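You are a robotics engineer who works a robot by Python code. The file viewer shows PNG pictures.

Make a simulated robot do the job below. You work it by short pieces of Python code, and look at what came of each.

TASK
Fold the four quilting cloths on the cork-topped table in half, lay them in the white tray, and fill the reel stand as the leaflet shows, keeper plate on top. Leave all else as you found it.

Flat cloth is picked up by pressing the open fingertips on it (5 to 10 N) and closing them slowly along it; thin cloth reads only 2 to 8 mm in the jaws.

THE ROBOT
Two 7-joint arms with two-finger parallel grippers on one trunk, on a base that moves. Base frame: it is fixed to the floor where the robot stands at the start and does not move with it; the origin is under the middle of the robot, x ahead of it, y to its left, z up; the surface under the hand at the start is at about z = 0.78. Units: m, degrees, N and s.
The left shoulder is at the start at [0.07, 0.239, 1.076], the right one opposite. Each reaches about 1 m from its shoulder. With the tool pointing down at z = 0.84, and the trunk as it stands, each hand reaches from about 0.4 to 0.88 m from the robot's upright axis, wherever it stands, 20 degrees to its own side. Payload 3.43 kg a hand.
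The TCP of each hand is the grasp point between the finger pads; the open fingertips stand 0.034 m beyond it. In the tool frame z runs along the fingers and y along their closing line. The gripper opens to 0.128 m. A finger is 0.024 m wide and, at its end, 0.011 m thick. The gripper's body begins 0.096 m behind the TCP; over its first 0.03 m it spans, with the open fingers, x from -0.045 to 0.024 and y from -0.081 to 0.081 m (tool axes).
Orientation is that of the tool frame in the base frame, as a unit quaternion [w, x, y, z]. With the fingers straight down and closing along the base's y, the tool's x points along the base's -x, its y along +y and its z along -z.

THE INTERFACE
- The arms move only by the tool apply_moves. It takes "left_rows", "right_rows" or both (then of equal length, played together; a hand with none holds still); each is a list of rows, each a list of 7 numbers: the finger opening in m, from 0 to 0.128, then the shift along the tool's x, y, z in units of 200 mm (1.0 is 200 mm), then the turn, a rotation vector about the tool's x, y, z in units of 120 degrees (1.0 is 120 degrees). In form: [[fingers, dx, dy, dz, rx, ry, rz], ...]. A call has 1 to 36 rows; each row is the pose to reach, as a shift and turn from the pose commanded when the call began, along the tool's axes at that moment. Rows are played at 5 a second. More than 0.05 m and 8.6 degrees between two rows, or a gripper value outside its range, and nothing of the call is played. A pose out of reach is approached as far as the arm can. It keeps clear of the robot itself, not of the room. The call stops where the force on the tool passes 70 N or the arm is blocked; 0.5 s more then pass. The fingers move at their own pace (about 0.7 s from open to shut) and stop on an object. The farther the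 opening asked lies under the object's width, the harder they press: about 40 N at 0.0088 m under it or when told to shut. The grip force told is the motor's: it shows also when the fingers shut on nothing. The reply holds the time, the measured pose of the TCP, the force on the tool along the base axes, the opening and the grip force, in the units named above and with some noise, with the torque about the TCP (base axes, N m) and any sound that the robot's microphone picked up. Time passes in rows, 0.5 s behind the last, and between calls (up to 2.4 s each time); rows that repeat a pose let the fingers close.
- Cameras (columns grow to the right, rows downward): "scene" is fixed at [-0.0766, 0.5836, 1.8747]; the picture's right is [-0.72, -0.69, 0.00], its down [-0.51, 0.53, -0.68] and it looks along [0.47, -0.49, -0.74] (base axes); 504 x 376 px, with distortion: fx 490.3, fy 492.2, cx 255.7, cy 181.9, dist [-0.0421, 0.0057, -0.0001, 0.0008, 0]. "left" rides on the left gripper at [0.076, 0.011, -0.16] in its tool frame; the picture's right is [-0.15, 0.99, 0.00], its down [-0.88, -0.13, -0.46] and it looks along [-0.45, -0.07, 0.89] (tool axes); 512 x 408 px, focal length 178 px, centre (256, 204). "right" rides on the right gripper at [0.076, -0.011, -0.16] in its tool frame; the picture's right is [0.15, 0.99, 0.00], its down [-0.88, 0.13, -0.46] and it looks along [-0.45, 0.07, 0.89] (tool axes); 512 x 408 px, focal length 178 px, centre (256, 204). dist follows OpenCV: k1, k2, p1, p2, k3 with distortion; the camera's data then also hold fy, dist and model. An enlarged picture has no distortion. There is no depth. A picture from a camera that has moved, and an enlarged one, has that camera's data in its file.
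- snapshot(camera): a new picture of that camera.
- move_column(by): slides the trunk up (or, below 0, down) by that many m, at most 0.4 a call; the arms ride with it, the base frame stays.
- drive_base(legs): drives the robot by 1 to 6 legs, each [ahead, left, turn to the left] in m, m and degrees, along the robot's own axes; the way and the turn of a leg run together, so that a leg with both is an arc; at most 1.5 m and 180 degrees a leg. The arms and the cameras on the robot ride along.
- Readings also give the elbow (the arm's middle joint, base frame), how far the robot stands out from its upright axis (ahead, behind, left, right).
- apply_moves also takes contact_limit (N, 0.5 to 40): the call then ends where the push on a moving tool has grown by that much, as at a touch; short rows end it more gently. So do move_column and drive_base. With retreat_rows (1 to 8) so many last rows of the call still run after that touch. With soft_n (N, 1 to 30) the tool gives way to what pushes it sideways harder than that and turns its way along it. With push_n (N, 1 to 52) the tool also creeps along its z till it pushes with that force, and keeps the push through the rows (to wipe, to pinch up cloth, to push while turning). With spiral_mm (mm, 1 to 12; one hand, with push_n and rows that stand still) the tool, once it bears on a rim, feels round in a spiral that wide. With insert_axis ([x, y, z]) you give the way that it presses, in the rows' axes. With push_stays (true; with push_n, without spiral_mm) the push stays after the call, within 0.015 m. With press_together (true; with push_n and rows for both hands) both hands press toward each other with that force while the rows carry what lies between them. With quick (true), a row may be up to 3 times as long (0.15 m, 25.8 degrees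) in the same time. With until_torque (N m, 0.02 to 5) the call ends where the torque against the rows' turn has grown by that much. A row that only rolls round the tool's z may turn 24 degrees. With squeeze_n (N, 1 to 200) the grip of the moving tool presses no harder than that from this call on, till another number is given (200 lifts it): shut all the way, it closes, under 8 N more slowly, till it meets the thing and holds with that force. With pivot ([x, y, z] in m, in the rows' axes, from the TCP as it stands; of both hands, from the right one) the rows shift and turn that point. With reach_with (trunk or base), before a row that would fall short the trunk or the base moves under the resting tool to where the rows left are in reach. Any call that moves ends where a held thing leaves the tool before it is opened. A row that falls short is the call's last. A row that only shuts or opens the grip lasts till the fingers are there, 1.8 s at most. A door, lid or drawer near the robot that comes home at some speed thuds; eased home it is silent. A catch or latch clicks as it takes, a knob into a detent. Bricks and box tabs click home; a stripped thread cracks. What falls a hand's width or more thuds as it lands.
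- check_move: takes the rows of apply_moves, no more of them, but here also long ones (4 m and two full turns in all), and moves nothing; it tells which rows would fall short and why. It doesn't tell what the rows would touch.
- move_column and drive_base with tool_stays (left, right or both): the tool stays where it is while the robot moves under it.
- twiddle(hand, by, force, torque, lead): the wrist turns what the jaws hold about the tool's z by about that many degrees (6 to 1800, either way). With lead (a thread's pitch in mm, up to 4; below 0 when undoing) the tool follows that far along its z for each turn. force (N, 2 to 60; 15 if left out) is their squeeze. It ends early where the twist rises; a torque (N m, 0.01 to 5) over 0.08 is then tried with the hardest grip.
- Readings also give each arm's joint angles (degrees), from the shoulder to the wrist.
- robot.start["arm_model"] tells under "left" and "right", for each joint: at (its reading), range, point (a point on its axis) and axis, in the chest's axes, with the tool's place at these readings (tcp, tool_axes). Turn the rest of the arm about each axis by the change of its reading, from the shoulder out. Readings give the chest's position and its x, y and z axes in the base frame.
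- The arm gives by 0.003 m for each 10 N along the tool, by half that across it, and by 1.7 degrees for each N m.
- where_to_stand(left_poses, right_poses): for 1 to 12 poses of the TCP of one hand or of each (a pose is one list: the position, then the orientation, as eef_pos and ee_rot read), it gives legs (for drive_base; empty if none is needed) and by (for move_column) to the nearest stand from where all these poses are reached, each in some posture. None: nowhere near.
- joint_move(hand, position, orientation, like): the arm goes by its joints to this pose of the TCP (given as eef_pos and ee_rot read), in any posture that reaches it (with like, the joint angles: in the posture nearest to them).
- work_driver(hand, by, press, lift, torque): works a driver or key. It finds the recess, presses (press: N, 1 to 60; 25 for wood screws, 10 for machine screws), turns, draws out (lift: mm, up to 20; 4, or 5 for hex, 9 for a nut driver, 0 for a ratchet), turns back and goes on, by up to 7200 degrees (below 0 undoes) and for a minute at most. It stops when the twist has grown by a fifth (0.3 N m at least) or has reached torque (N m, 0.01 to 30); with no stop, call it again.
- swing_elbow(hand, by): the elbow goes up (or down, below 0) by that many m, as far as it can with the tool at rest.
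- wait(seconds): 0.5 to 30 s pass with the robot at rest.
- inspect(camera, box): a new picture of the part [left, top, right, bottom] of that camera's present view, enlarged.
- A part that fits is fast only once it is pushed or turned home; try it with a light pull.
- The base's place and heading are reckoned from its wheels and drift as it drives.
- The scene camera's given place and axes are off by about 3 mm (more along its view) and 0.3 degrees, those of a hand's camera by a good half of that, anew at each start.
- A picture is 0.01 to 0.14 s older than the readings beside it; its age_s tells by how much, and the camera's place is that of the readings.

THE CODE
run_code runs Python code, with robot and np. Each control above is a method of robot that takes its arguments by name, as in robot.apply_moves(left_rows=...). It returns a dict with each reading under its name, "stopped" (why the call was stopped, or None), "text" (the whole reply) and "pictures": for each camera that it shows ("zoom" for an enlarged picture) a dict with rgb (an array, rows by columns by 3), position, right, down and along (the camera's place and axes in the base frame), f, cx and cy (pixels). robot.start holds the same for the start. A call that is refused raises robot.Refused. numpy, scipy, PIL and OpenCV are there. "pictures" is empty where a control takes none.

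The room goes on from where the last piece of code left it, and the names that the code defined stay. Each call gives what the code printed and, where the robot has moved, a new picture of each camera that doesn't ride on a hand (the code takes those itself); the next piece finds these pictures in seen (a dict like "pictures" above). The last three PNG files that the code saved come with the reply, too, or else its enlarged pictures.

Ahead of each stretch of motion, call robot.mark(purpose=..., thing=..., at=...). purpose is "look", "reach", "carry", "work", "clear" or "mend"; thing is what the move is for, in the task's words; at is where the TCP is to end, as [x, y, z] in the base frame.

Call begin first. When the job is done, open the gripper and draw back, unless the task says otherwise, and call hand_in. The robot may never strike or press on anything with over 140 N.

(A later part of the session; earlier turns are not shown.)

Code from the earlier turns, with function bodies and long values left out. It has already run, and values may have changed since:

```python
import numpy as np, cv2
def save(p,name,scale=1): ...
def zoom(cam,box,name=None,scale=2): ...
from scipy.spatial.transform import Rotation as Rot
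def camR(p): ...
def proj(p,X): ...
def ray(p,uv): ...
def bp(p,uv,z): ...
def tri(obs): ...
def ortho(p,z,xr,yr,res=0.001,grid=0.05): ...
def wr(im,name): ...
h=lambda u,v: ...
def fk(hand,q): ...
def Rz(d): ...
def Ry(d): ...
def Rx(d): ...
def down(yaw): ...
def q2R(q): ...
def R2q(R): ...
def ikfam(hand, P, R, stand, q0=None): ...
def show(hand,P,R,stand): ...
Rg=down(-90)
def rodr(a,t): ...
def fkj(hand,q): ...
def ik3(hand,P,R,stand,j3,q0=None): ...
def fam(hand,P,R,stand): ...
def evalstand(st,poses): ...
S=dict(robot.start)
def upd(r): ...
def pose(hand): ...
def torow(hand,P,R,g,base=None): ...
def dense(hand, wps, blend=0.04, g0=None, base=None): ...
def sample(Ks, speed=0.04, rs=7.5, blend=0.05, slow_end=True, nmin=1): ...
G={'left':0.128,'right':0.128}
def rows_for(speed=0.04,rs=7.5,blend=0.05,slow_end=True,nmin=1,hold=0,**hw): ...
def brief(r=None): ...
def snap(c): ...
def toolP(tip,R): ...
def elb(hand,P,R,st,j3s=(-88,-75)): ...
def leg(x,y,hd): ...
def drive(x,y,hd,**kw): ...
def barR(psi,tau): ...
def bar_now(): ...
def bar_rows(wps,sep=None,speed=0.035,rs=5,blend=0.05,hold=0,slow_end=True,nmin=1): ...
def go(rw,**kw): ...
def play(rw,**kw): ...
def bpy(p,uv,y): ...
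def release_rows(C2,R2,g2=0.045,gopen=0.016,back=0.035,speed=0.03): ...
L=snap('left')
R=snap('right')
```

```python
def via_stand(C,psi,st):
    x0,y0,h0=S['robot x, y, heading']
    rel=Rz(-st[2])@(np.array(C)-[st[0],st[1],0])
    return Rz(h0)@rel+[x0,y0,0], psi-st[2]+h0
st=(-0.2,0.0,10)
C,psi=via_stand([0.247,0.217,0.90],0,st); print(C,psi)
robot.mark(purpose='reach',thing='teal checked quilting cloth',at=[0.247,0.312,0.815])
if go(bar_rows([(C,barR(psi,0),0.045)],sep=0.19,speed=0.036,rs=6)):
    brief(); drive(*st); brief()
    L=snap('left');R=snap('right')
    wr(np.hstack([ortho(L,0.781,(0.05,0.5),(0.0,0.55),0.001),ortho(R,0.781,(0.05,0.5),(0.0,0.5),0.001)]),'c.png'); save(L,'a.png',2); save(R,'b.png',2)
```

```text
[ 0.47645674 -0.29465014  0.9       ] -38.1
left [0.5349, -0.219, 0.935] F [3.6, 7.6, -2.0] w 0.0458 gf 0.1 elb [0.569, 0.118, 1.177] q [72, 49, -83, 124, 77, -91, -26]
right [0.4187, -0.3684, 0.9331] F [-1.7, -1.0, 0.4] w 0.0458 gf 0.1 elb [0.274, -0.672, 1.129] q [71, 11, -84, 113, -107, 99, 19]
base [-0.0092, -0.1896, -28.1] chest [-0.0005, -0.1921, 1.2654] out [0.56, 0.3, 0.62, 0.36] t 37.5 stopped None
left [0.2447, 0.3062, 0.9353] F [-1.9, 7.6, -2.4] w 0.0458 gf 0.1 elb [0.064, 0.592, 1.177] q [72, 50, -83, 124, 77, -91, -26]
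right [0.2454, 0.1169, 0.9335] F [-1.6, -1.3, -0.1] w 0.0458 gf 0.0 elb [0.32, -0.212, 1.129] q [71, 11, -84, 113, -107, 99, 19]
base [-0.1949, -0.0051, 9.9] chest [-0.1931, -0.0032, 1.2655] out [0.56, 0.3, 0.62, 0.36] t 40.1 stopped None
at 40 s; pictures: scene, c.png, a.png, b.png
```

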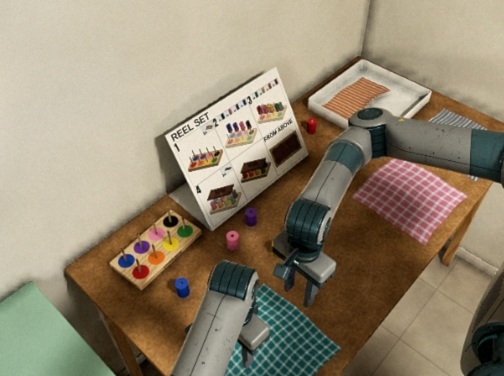

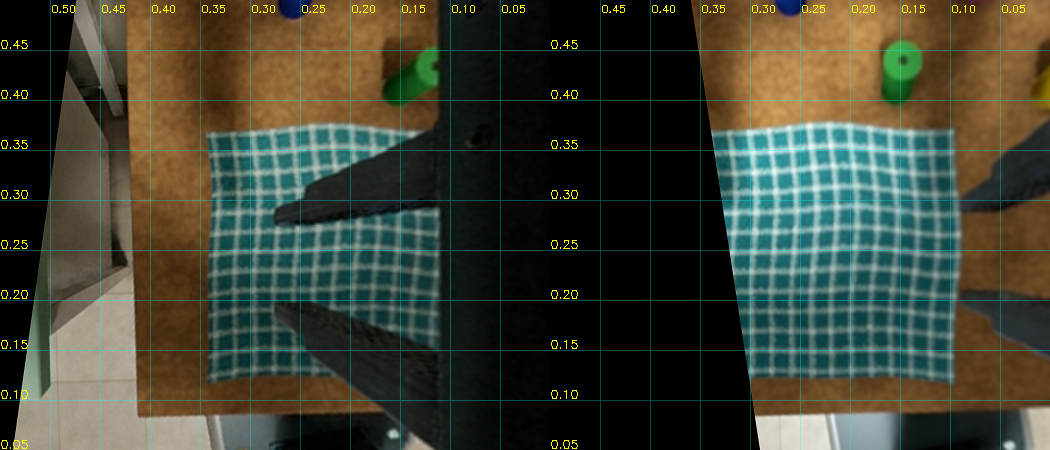

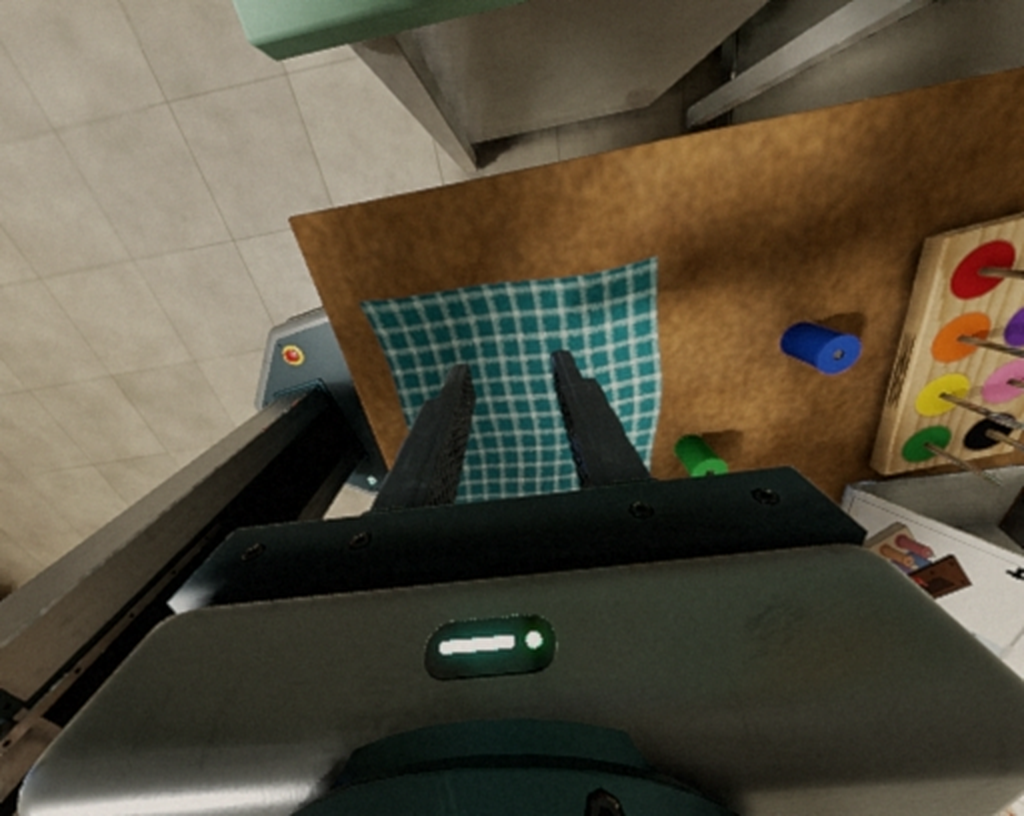

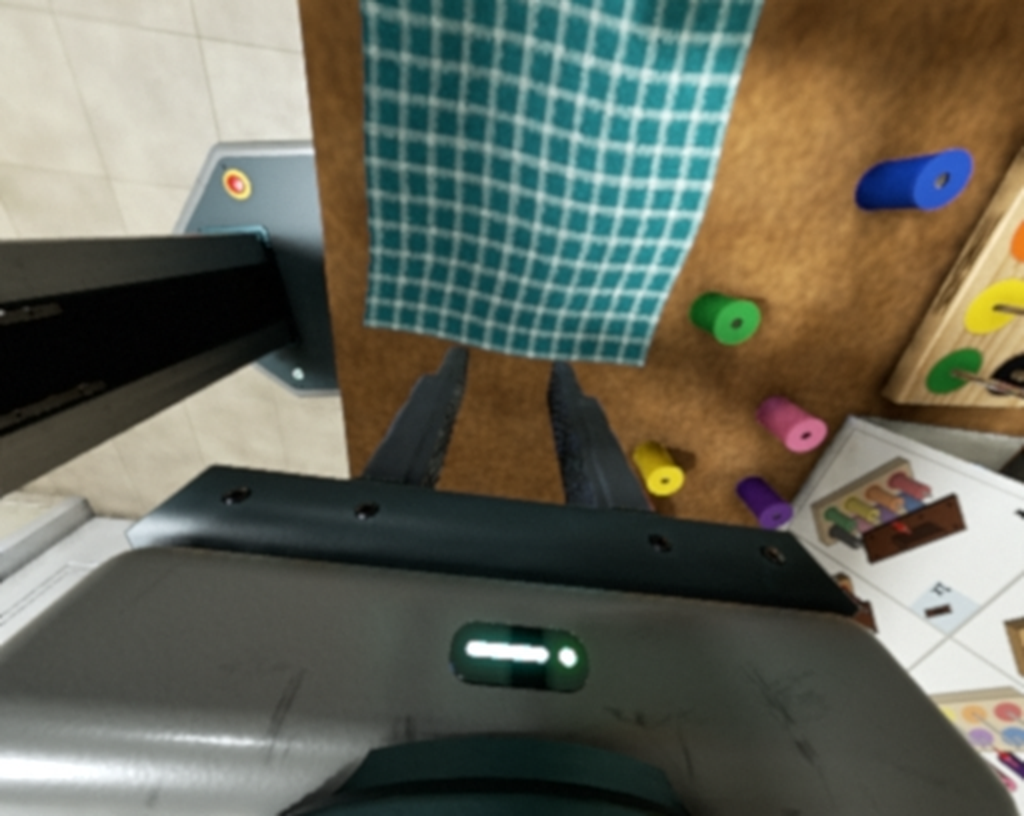

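```python
def pinch(name,cx,cy,psi=0,zl=0.957,sep=0.19,lift_to=None):
    robot.mark(purpose='reach',thing=name,at=[cx,cy+sep/2,0.815])
    if not go(bar_rows([([cx,cy,0.787],barR(psi,0),0.045)],sep=sep,speed=0.035)): return False
    if S['stopped']: brief(); return False
    robot.mark(purpose='work',thing=name,at=[cx,cy+sep/2,zl+0.034])
    gs=[0.045]*5+list(np.arange(0.040,0.004,-0.005))+[0,0,0]
    rows=[[float(g),0,0,0,0,0,0] for g in gs]
    play(dict(left_rows=rows,right_rows=rows),push_n=7); brief()
    if S['stopped'] or min(S['left_gripper_width'],S['right_gripper_width'])<0.001: return False
    wps=[([cx,cy,zl],barR(psi,0),0)] if lift_to is None else lift_to
    ok=go(bar_rows(wps,speed=0.025)); brief()
    return ok is not None
print([bp(p,h(*uv),0.781).round(4).tolist() for p,uv in ((L,(360,301)),(L,(657,257)),(R,(363,325)),(R,(645,366)))])
pinch('teal checked quilting cloth',0.244,0.218)
L=snap('left');R=snap('right'); save(L,'a.png',2); save(R,'b.png',2); zoom('scene',[180,230,360,376],'c.png')
```

```text
[[0.118, 0.3438, 0.781], [0.3682, 0.3437, 0.781], [0.1166, 0.0965, 0.781], [0.3734, 0.0968, 0.781]]
>> stopped in row 13 (right hand): the held thing left the tool; the commanded pose is now the measured one
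left [0.2448, 0.3114, 0.8155] F [-2.0, 7.1, -1.6] w 0.0046 gf 1.1 elb [0.049, 0.581, 1.118] q [61, 48, -88, 116, 64, -81, -30]
right [0.2446, 0.1238, 0.8165] F [-1.9, -0.9, 0.6] w 0.0043 gf 0.9 elb [0.294, -0.213, 1.067] q [62, 11, -91, 105, -118, 90, 14]
base [-0.1949, -0.0052, 9.9] chest [-0.1923, -0.0039, 1.2652] out [0.56, 0.3, 0.61, 0.34] t 46.3 stopped stopped in row 13 (right hand): the held thing left the tool; the commanded pose is now the measured one
at 47 s; pictures: scene, a.png, b.png, c.png
```

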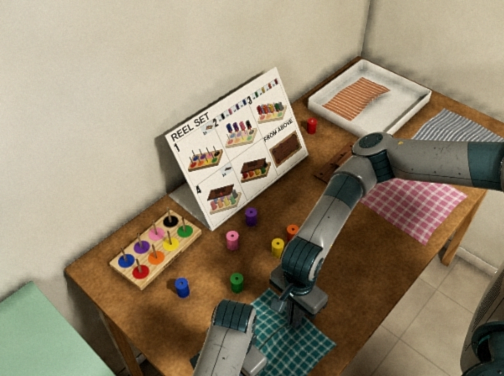

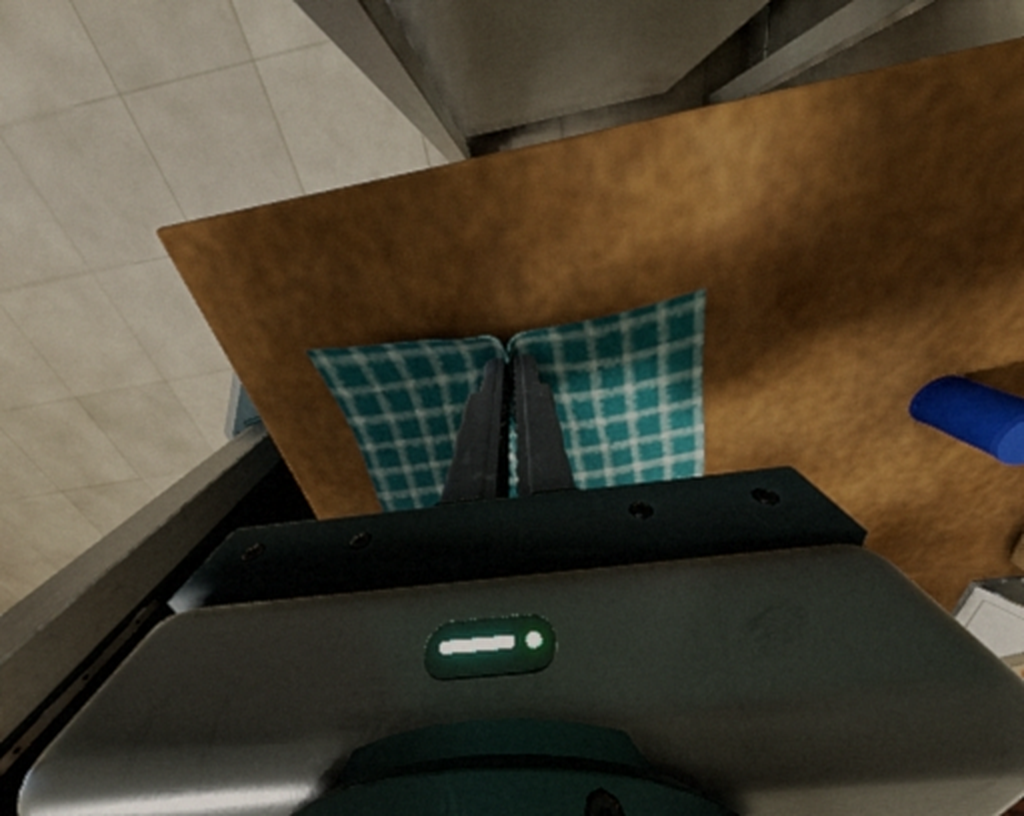

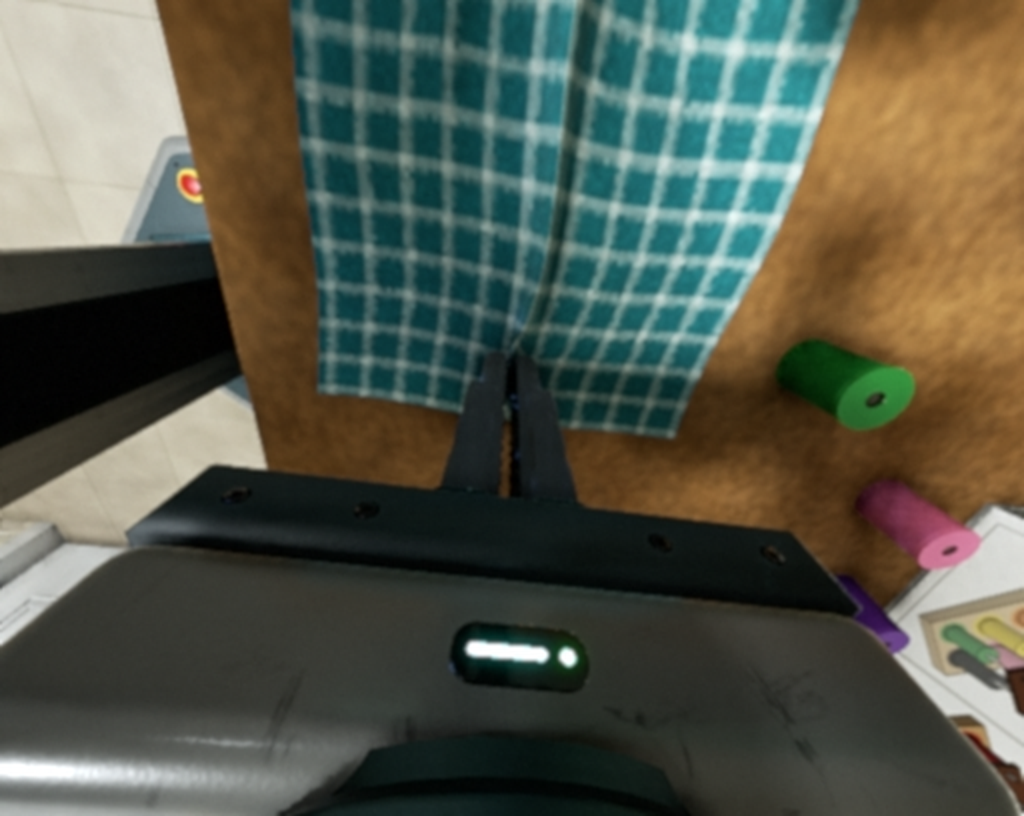

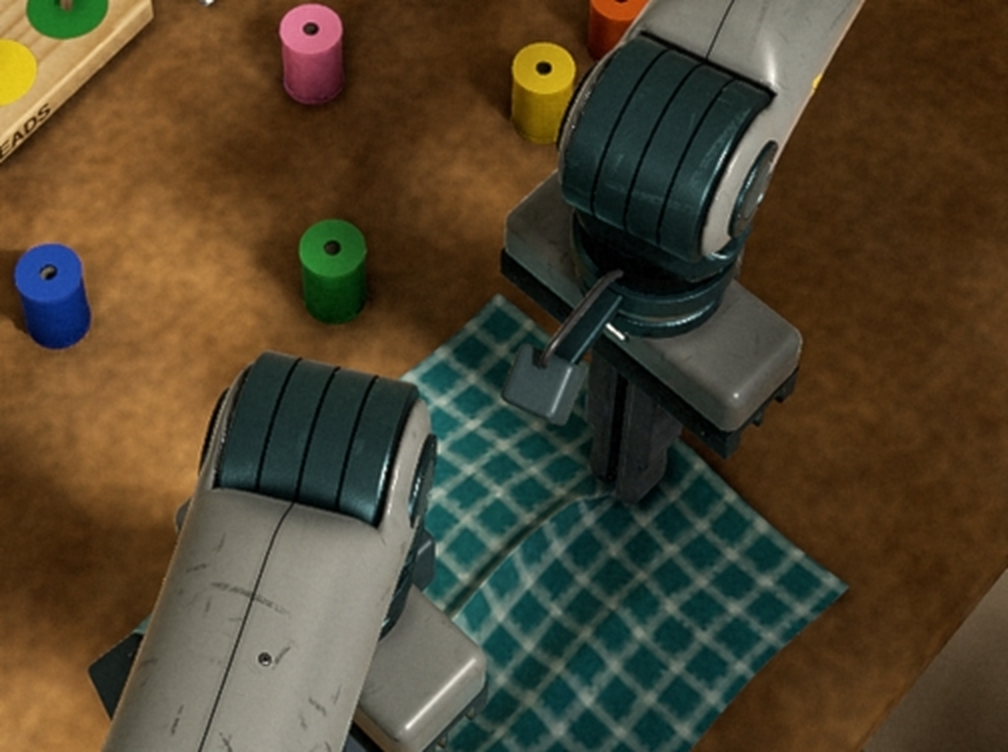

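```python
rows=[[0,0,0,0,0,0,0]]*2
play(dict(left_rows=rows,right_rows=rows)); brief()
if min(S['left_gripper_width'],S['right_gripper_width'])>0.001:
    go(bar_rows([([0.244,0.218,0.957],barR(0,0),0)],speed=0.025)); brief()
L=snap('left');R=snap('right'); save(L,'a.png',1.5); save(R,'b.png',1.5); zoom('scene',[180,200,360,376],'c.png',1.5)
```

```text
left [0.2447, 0.3116, 0.8155] F [-1.7, 7.0, 0.3] w 0.0019 gf 39.9 elb [0.049, 0.581, 1.118] q [61, 48, -88, 116, 64, -81, -30]
right [0.2449, 0.1236, 0.8166] F [-3.0, 0.9, 1.9] w 0.0019 gf 40.5 elb [0.294, -0.213, 1.067] q [62, 11, -91, 105, -118, 90, 14]
base [-0.1949, -0.0052, 9.9] chest [-0.1927, -0.004, 1.2655] out [0.56, 0.3, 0.61, 0.34] t 47.3 stopped None
left [0.2439, 0.3115, 0.9904] F [-1.6, 6.9, -2.3] w 0.0019 gf 40.0 elb [0.063, 0.597, 1.2] q [76, 50, -78, 126, 83, -96, -26]
right [0.2435, 0.1238, 0.9905] F [-1.8, -1.2, 0.6] w 0.0019 gf 39.7 elb [0.333, -0.201, 1.18] q [78, 10, -83, 114, -100, 99, 22]
base [-0.1949, -0.0052, 9.9] chest [-0.1921, -0.0037, 1.2655] out [0.56, 0.3, 0.63, 0.35] t 49.6 stopped None
at 50 s; pictures: scene, a.png, b.png, c.png
```

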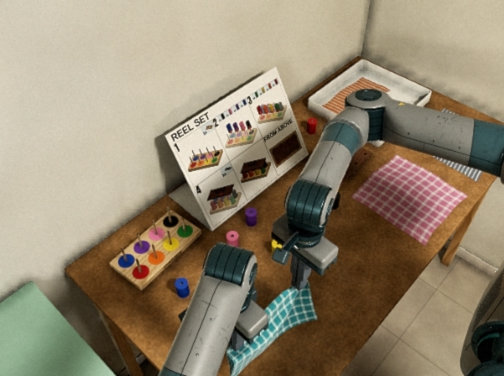

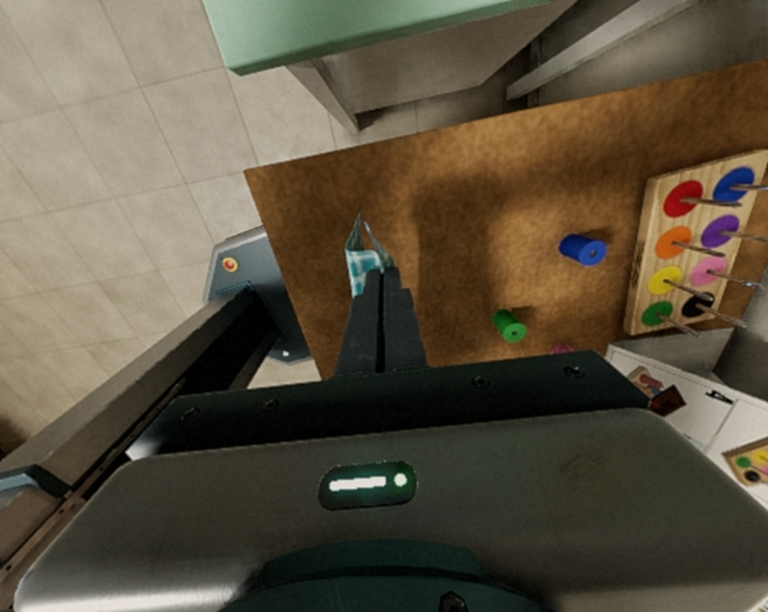

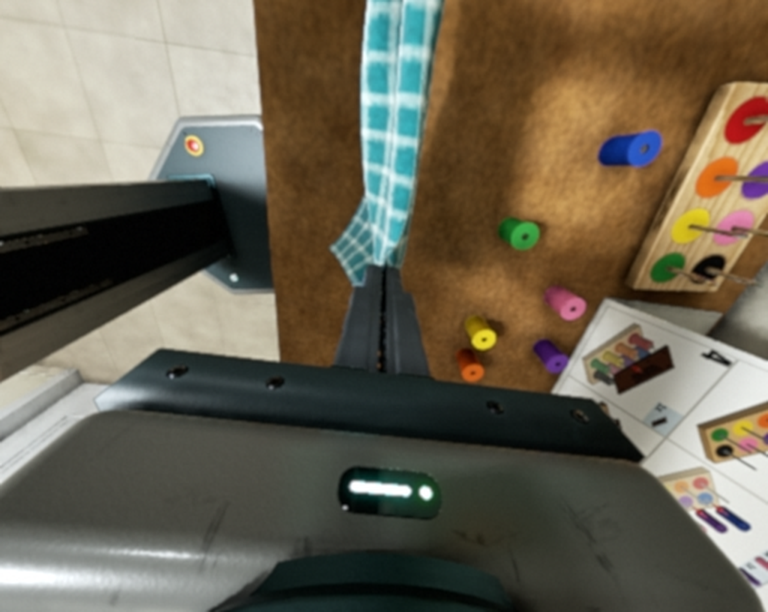

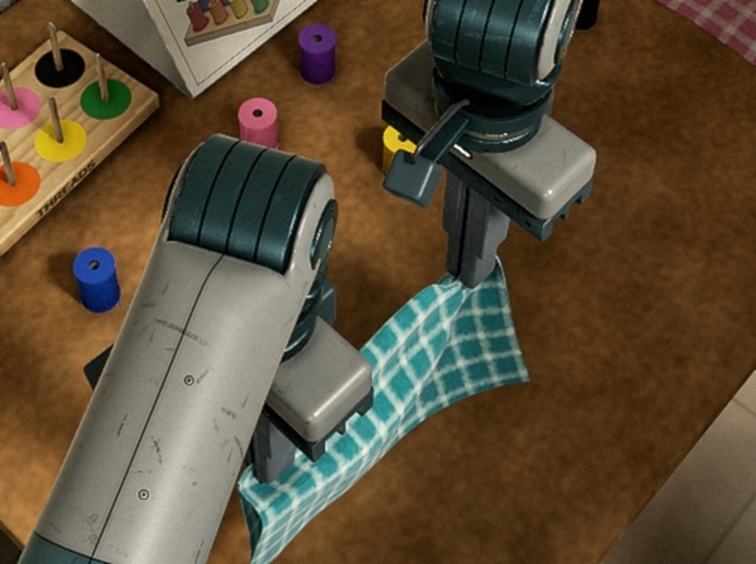

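```python
zoom('right',[190,20,330,220],'a.png'); zoom('left',[200,125,300,215],'b.png'); zoom('scene',[220,265,330,376],'c.png')
```

```text
at 51 s; pictures: a.png, b.png, c.png
```

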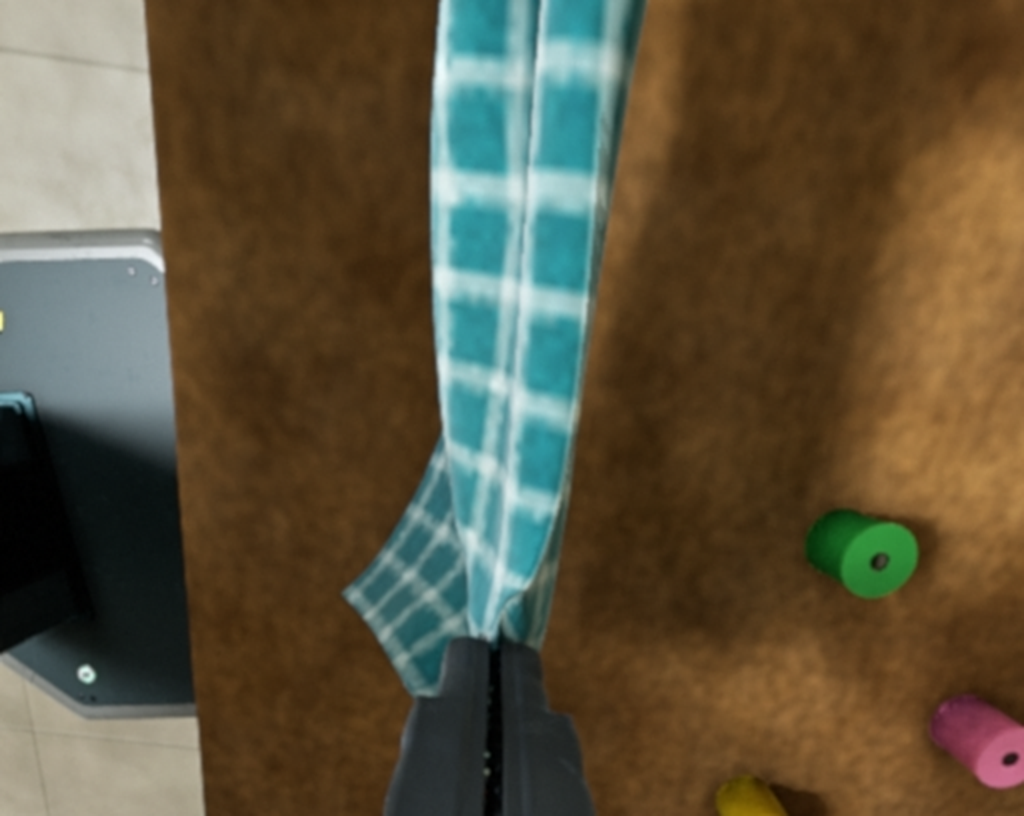

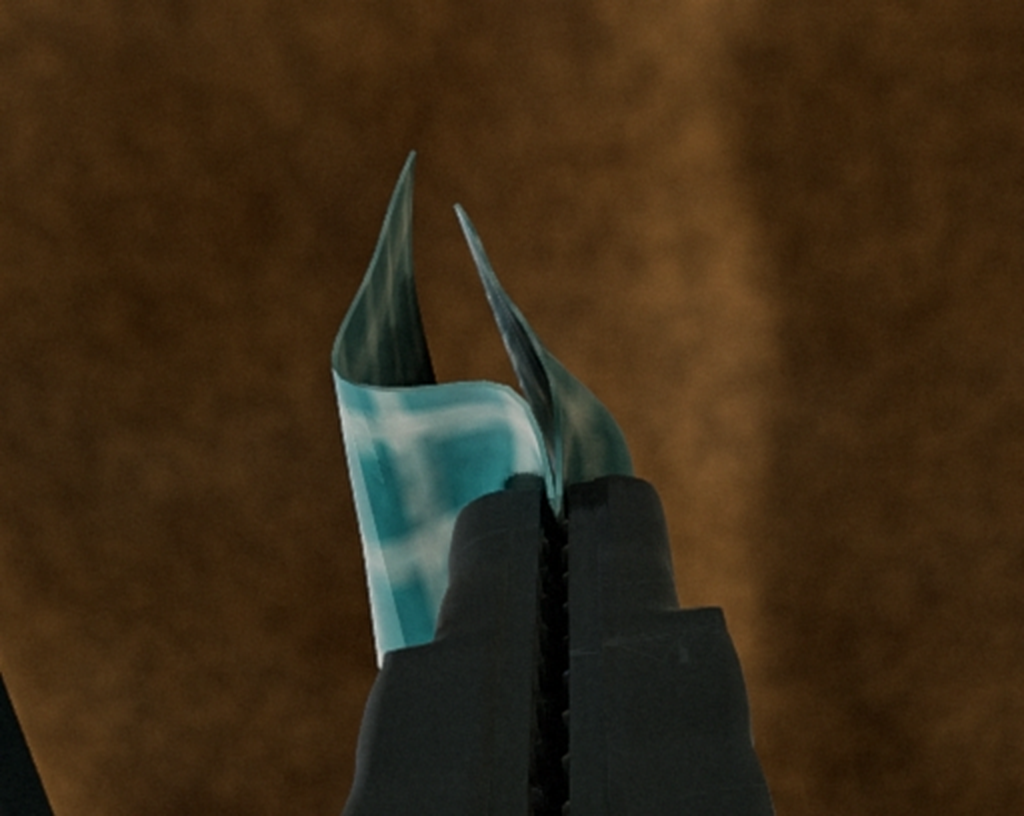

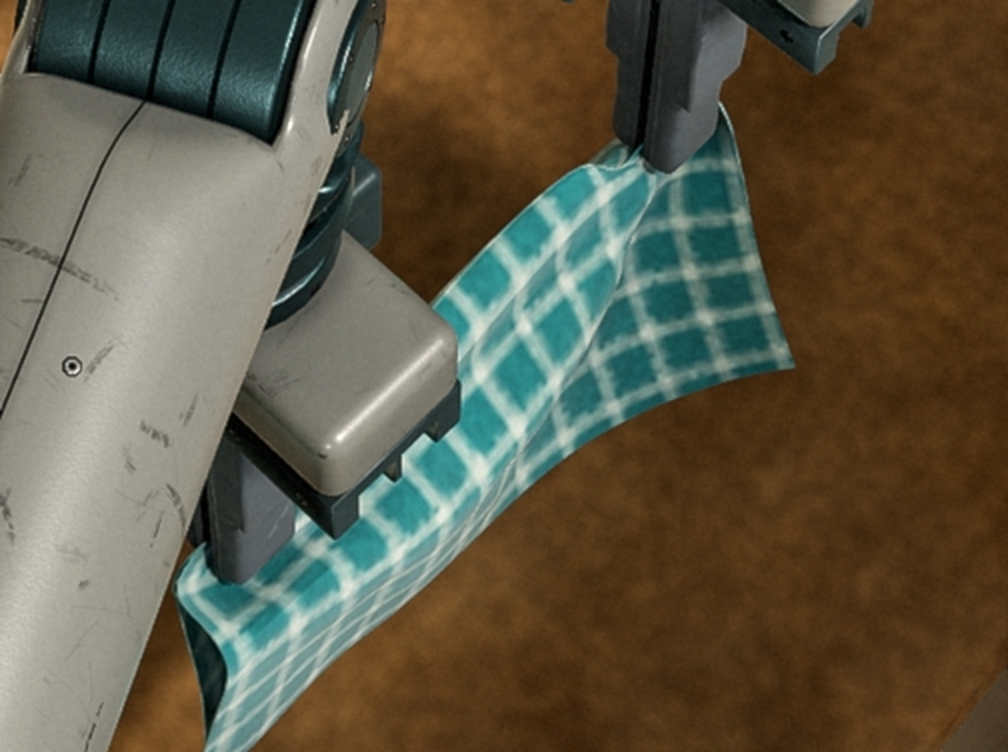

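```python
def chk(st,tips,cy=-0.687):
    out=[]
    for x,z,tau in tips:
        R_=barR(0,tau)
        a=elb('left',toolP([x,cy+0.095,z],R_),R_,(*st,1.266),(-95,-85)); b=elb('right',toolP([x,cy-0.095,z],R_),R_,(*st,1.266),(-82,-74))
        out.append(None if a is None or b is None else (round(float(b[0]),2),int(a[1]),int(b[1])))
    return out
st=(-0.09,-0.17,-28)
print(chk(st,[(0.615,0.925,25),(0.51,0.8,25),(0.5,0.92,15)]),chk((-0.009,-0.19,-28),[(0.607,0.8,32)]))
robot.mark(purpose='carry',thing='folded teal cloth to the white tray',at=[0.5,-0.59,0.83])
drive(*st); brief()
go(bar_rows([([0.52,-0.64,0.975],barR(-8,17),0),([0.615,-0.687,0.925],barR(0,25),0)],sep=0.192,speed=0.032)); brief()
L=snap('left');R=snap('right'); save(L,'a.png',2); save(R,'b.png',2)
wr(np.hstack([ortho(R,0.83,(0.4,0.8),(-0.92,-0.48),0.0008),ortho(L,0.83,(0.4,0.8),(-0.92,-0.48),0.0008)]),'c.png')
```

```text
[(-0.69, 13, 32), (-0.76, 13, 55), (-0.76, 16, 42)] [(-0.78, 16, 53)]
left [0.4478, -0.1913, 0.9902] F [2.3, 6.6, -2.0] w 0.0019 gf 39.9 elb [0.481, 0.145, 1.2] q [76, 50, -78, 126, 83, -96, -26]
right [0.3326, -0.3386, 0.9901] F [-2.1, 0.6, 0.9] w 0.0019 gf 40.0 elb [0.203, -0.649, 1.18] q [78, 10, -83, 114, -100, 99, 22]
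base [-0.0952, -0.1712, -27.8] chest [-0.0898, -0.1715, 1.2655] out [0.56, 0.3, 0.62, 0.35] t 53.4 stopped None
left [0.5996, -0.5935, 0.957] F [2.2, 2.5, -0.4] w 0.0019 gf 40.2 elb [0.404, -0.264, 1.197] q [80, -8, -85, 44, 54, -83, -8]
right [0.6003, -0.7845, 0.9557] F [-2.6, 3.2, 1.2] w 0.0019 gf 40.5 elb [0.169, -0.697, 1.194] q [79, 18, -76, 38, -100, 63, -100]
base [-0.0952, -0.1711, -27.8] chest [-0.0898, -0.1741, 1.265] out [0.93, 0.3, 0.3, 0.42] t 57.7 stopped None
at 58 s; pictures: scene, a.png, b.png, c.png
```

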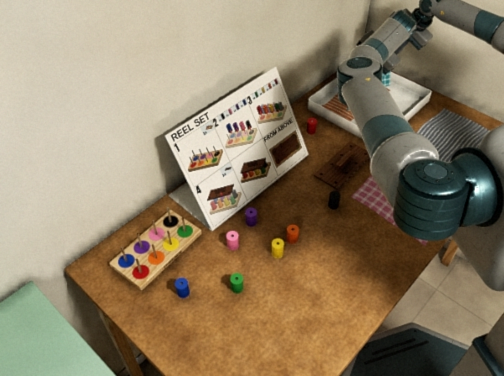

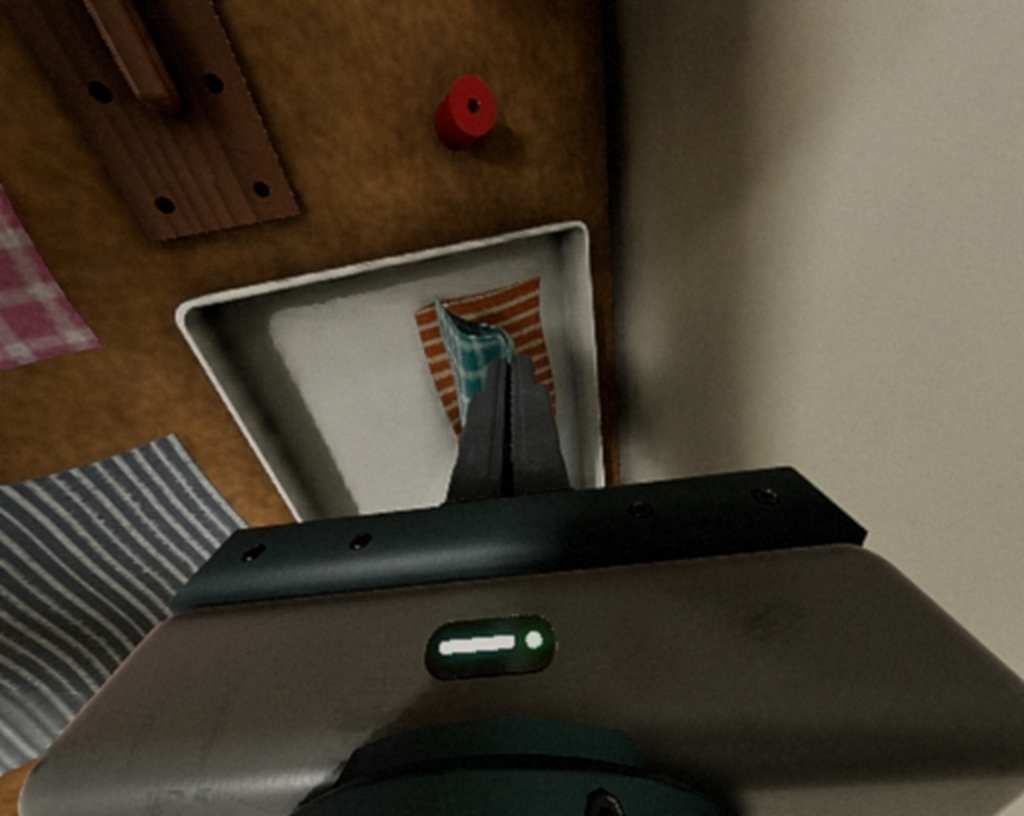

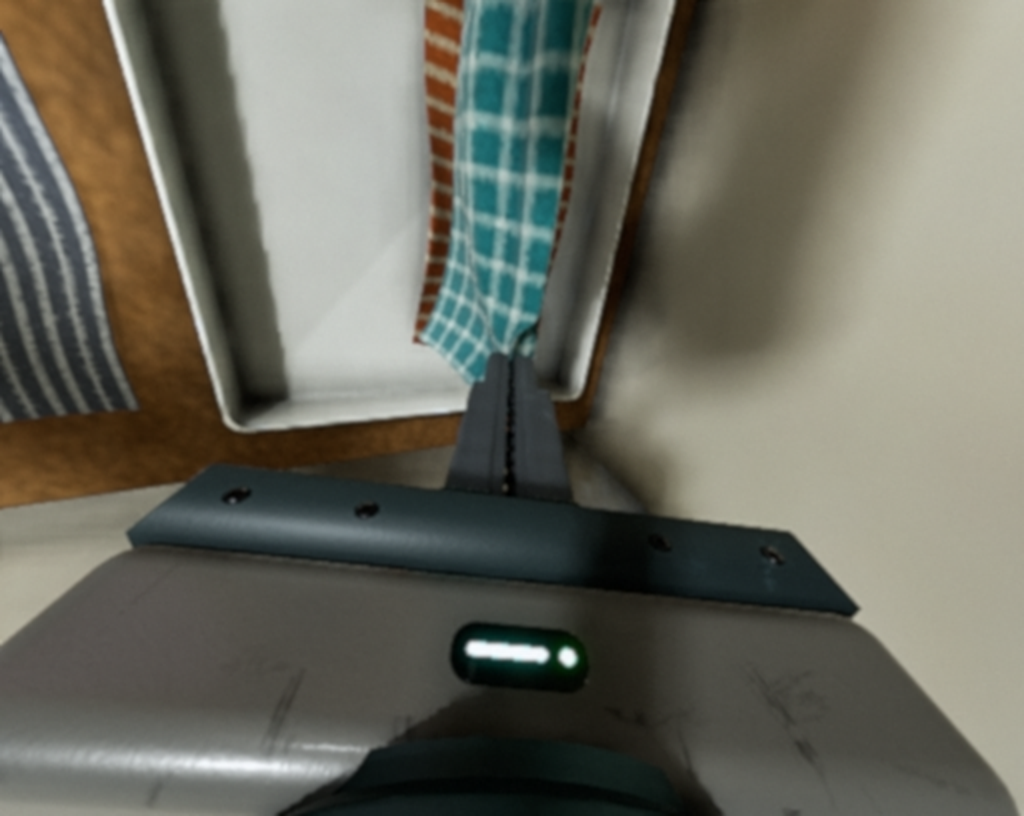

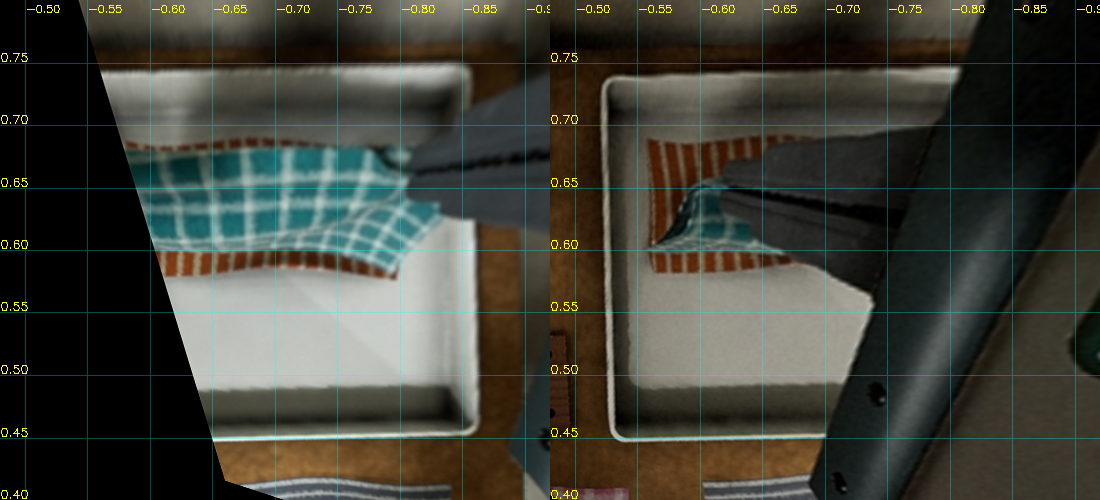

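```python
go(bar_rows([([0.632,-0.687,0.902],barR(0,27),0),([0.585,-0.687,0.875],barR(0,27),0),([0.505,-0.687,0.801],barR(0,25),0)],sep=0.192,speed=0.017,blend=0.015)); brief()
L=snap('left');R=snap('right'); save(L,'a.png',2); save(R,'b.png',2)
wr(np.hstack([ortho(R,0.79,(0.4,0.8),(-0.92,-0.48),0.0008),ortho(L,0.79,(0.4,0.8),(-0.92,-0.48),0.0008)]),'c.png')
```

```text
left [0.4909, -0.5903, 0.8312] F [2.5, 0.5, 0.0] w 0.0019 gf 39.7 elb [0.383, -0.255, 1.117] q [69, -8, -92, 57, 46, -83, 8]
right [0.4911, -0.7825, 0.8318] F [-2.0, 4.1, 1.8] w 0.0019 gf 39.4 elb [0.057, -0.765, 1.123] q [67, 34, -80, 66, -108, 53, -86]
base [-0.0952, -0.1711, -27.8] chest [-0.0908, -0.1743, 1.2654] out [0.83, 0.3, 0.3, 0.53] t 61.3 stopped None
at 61 s; pictures: scene, a.png, b.png, c.png
```

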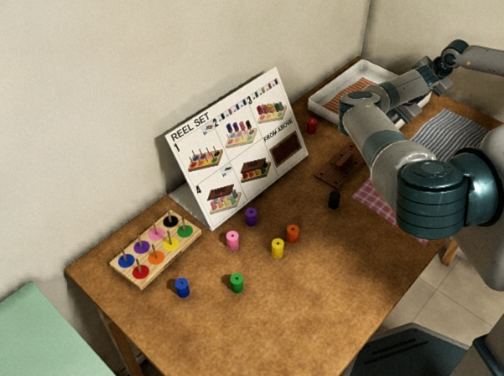

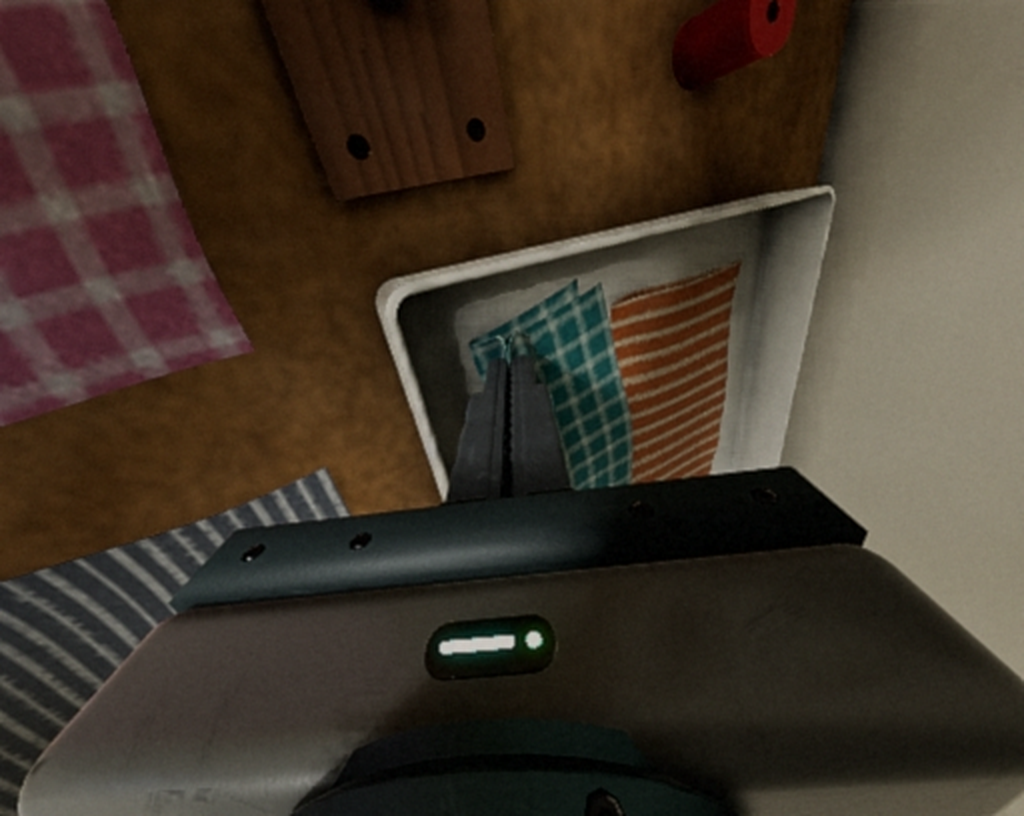

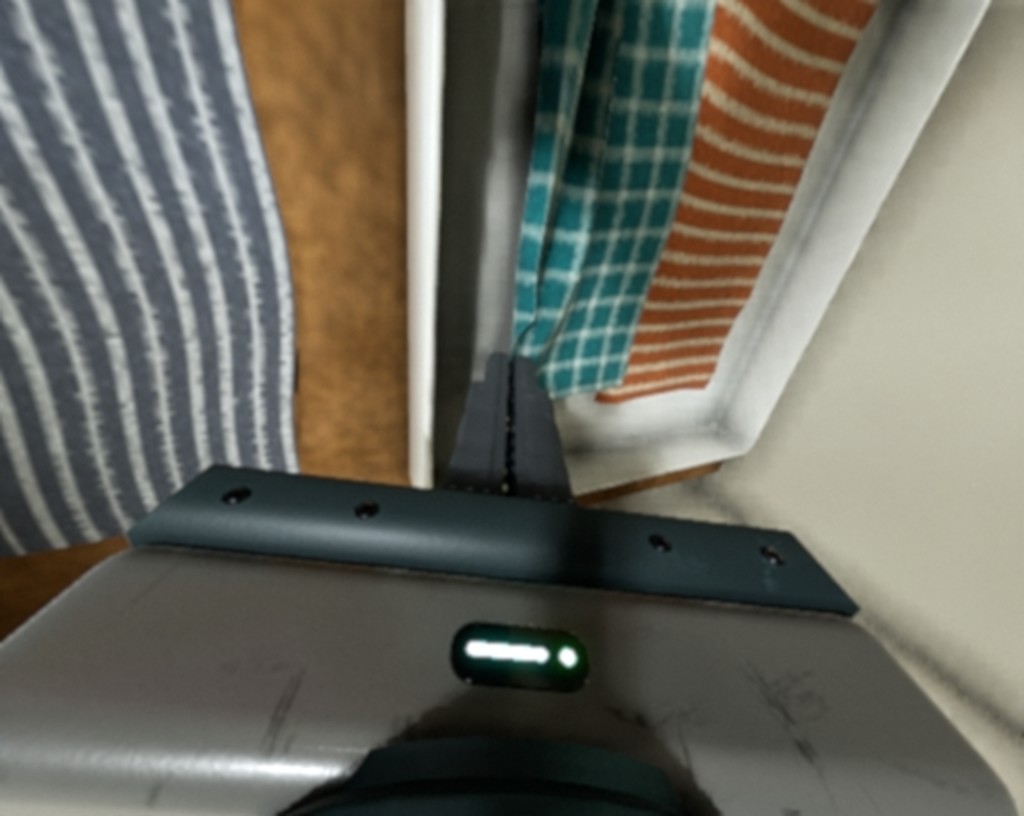

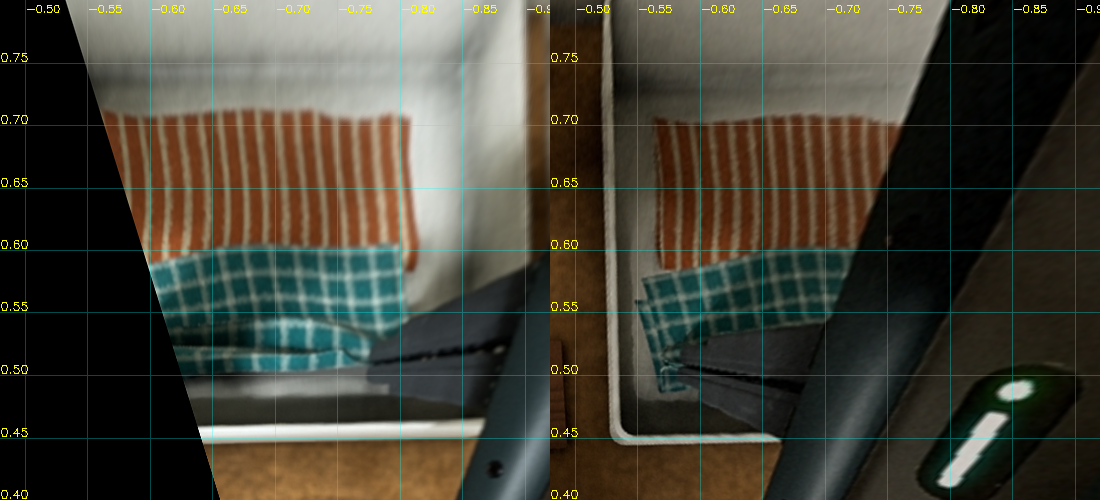

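```python
zoom('left',[215,125,335,225],'a.png'); zoom('right',[220,0,400,215],'b.png')
```

```text
at 61 s; pictures: a.png, b.png
```

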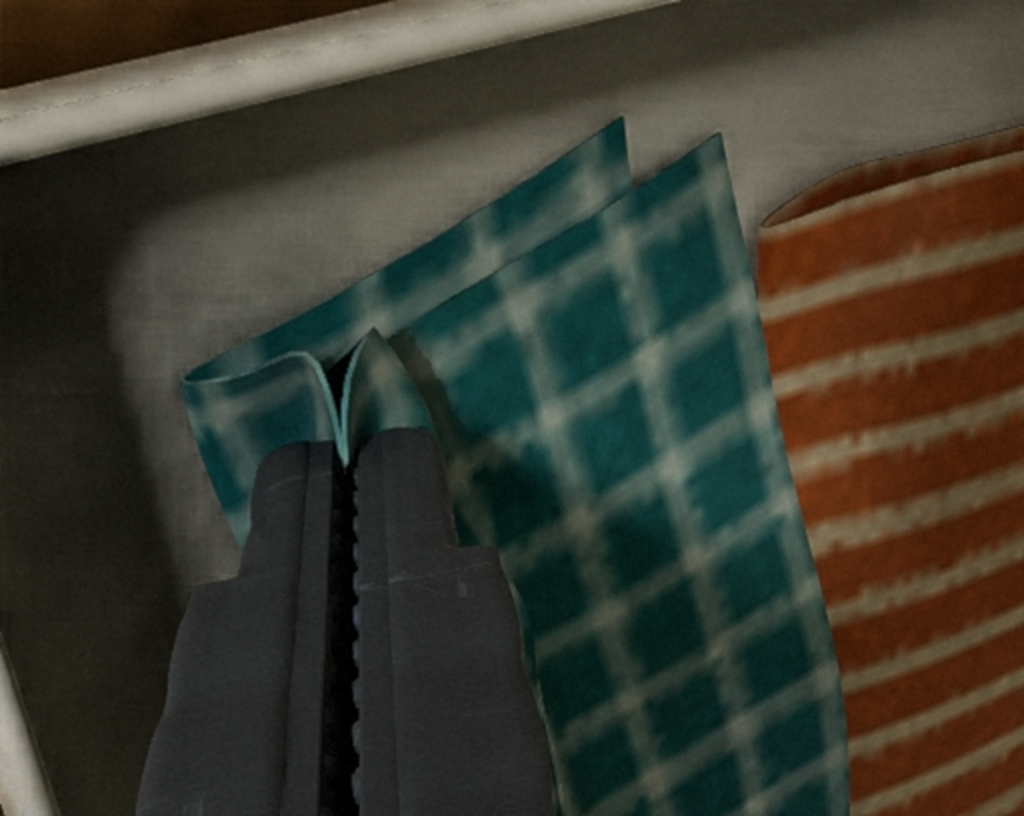

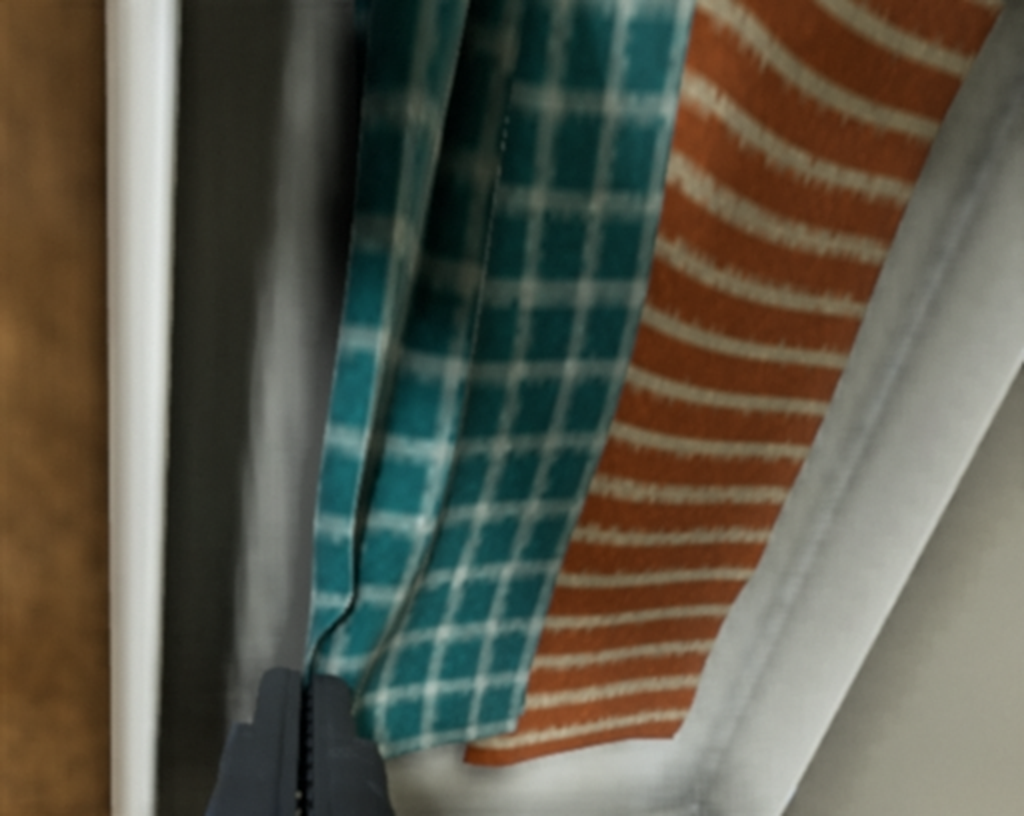

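```python
robot.mark(purpose='clear',thing='folded teal cloth in the white tray',at=[0.47,-0.55,0.96])
C,Rm,s=bar_now()
pre=[[0.014,0,0,0,0,0,0]]*3
G['left']=0.014
rw=bar_rows([(C-0.05*Rm[:,2],Rm,0.014),([0.48,-0.64,0.93],barR(-8,10),0.045)],sep=0.19,speed=0.028,blend=0.02)
go({k:pre+v for k,v in rw.items()}); brief()
L=snap('left');R=snap('right'); save(R,'b.png',2); zoom('left',[200,110,380,250],'a.png')
wr(np.hstack([ortho(R,0.787,(0.4,0.8),(-0.92,-0.48),0.0008),ortho(L,0.787,(0.4,0.8),(-0.92,-0.48),0.0008)]),'c.png')
```

```text
left [0.4885, -0.5421, 0.9631] F [3.0, 5.6, -1.0] w 0.0451 gf 0.1 elb [0.448, -0.195, 1.184] q [78, 3, -82, 73, 66, -94, -2]
right [0.4613, -0.7314, 0.9635] F [-2.5, -0.2, 0.0] w 0.0451 gf 0.1 elb [0.083, -0.772, 1.203] q [80, 33, -82, 76, -103, 82, -68]
base [-0.0952, -0.1711, -27.8] chest [-0.0902, -0.1738, 1.2651] out [0.81, 0.3, 0.31, 0.53] t 65.1 stopped None
at 65 s; pictures: scene, b.png, a.png, c.png
```

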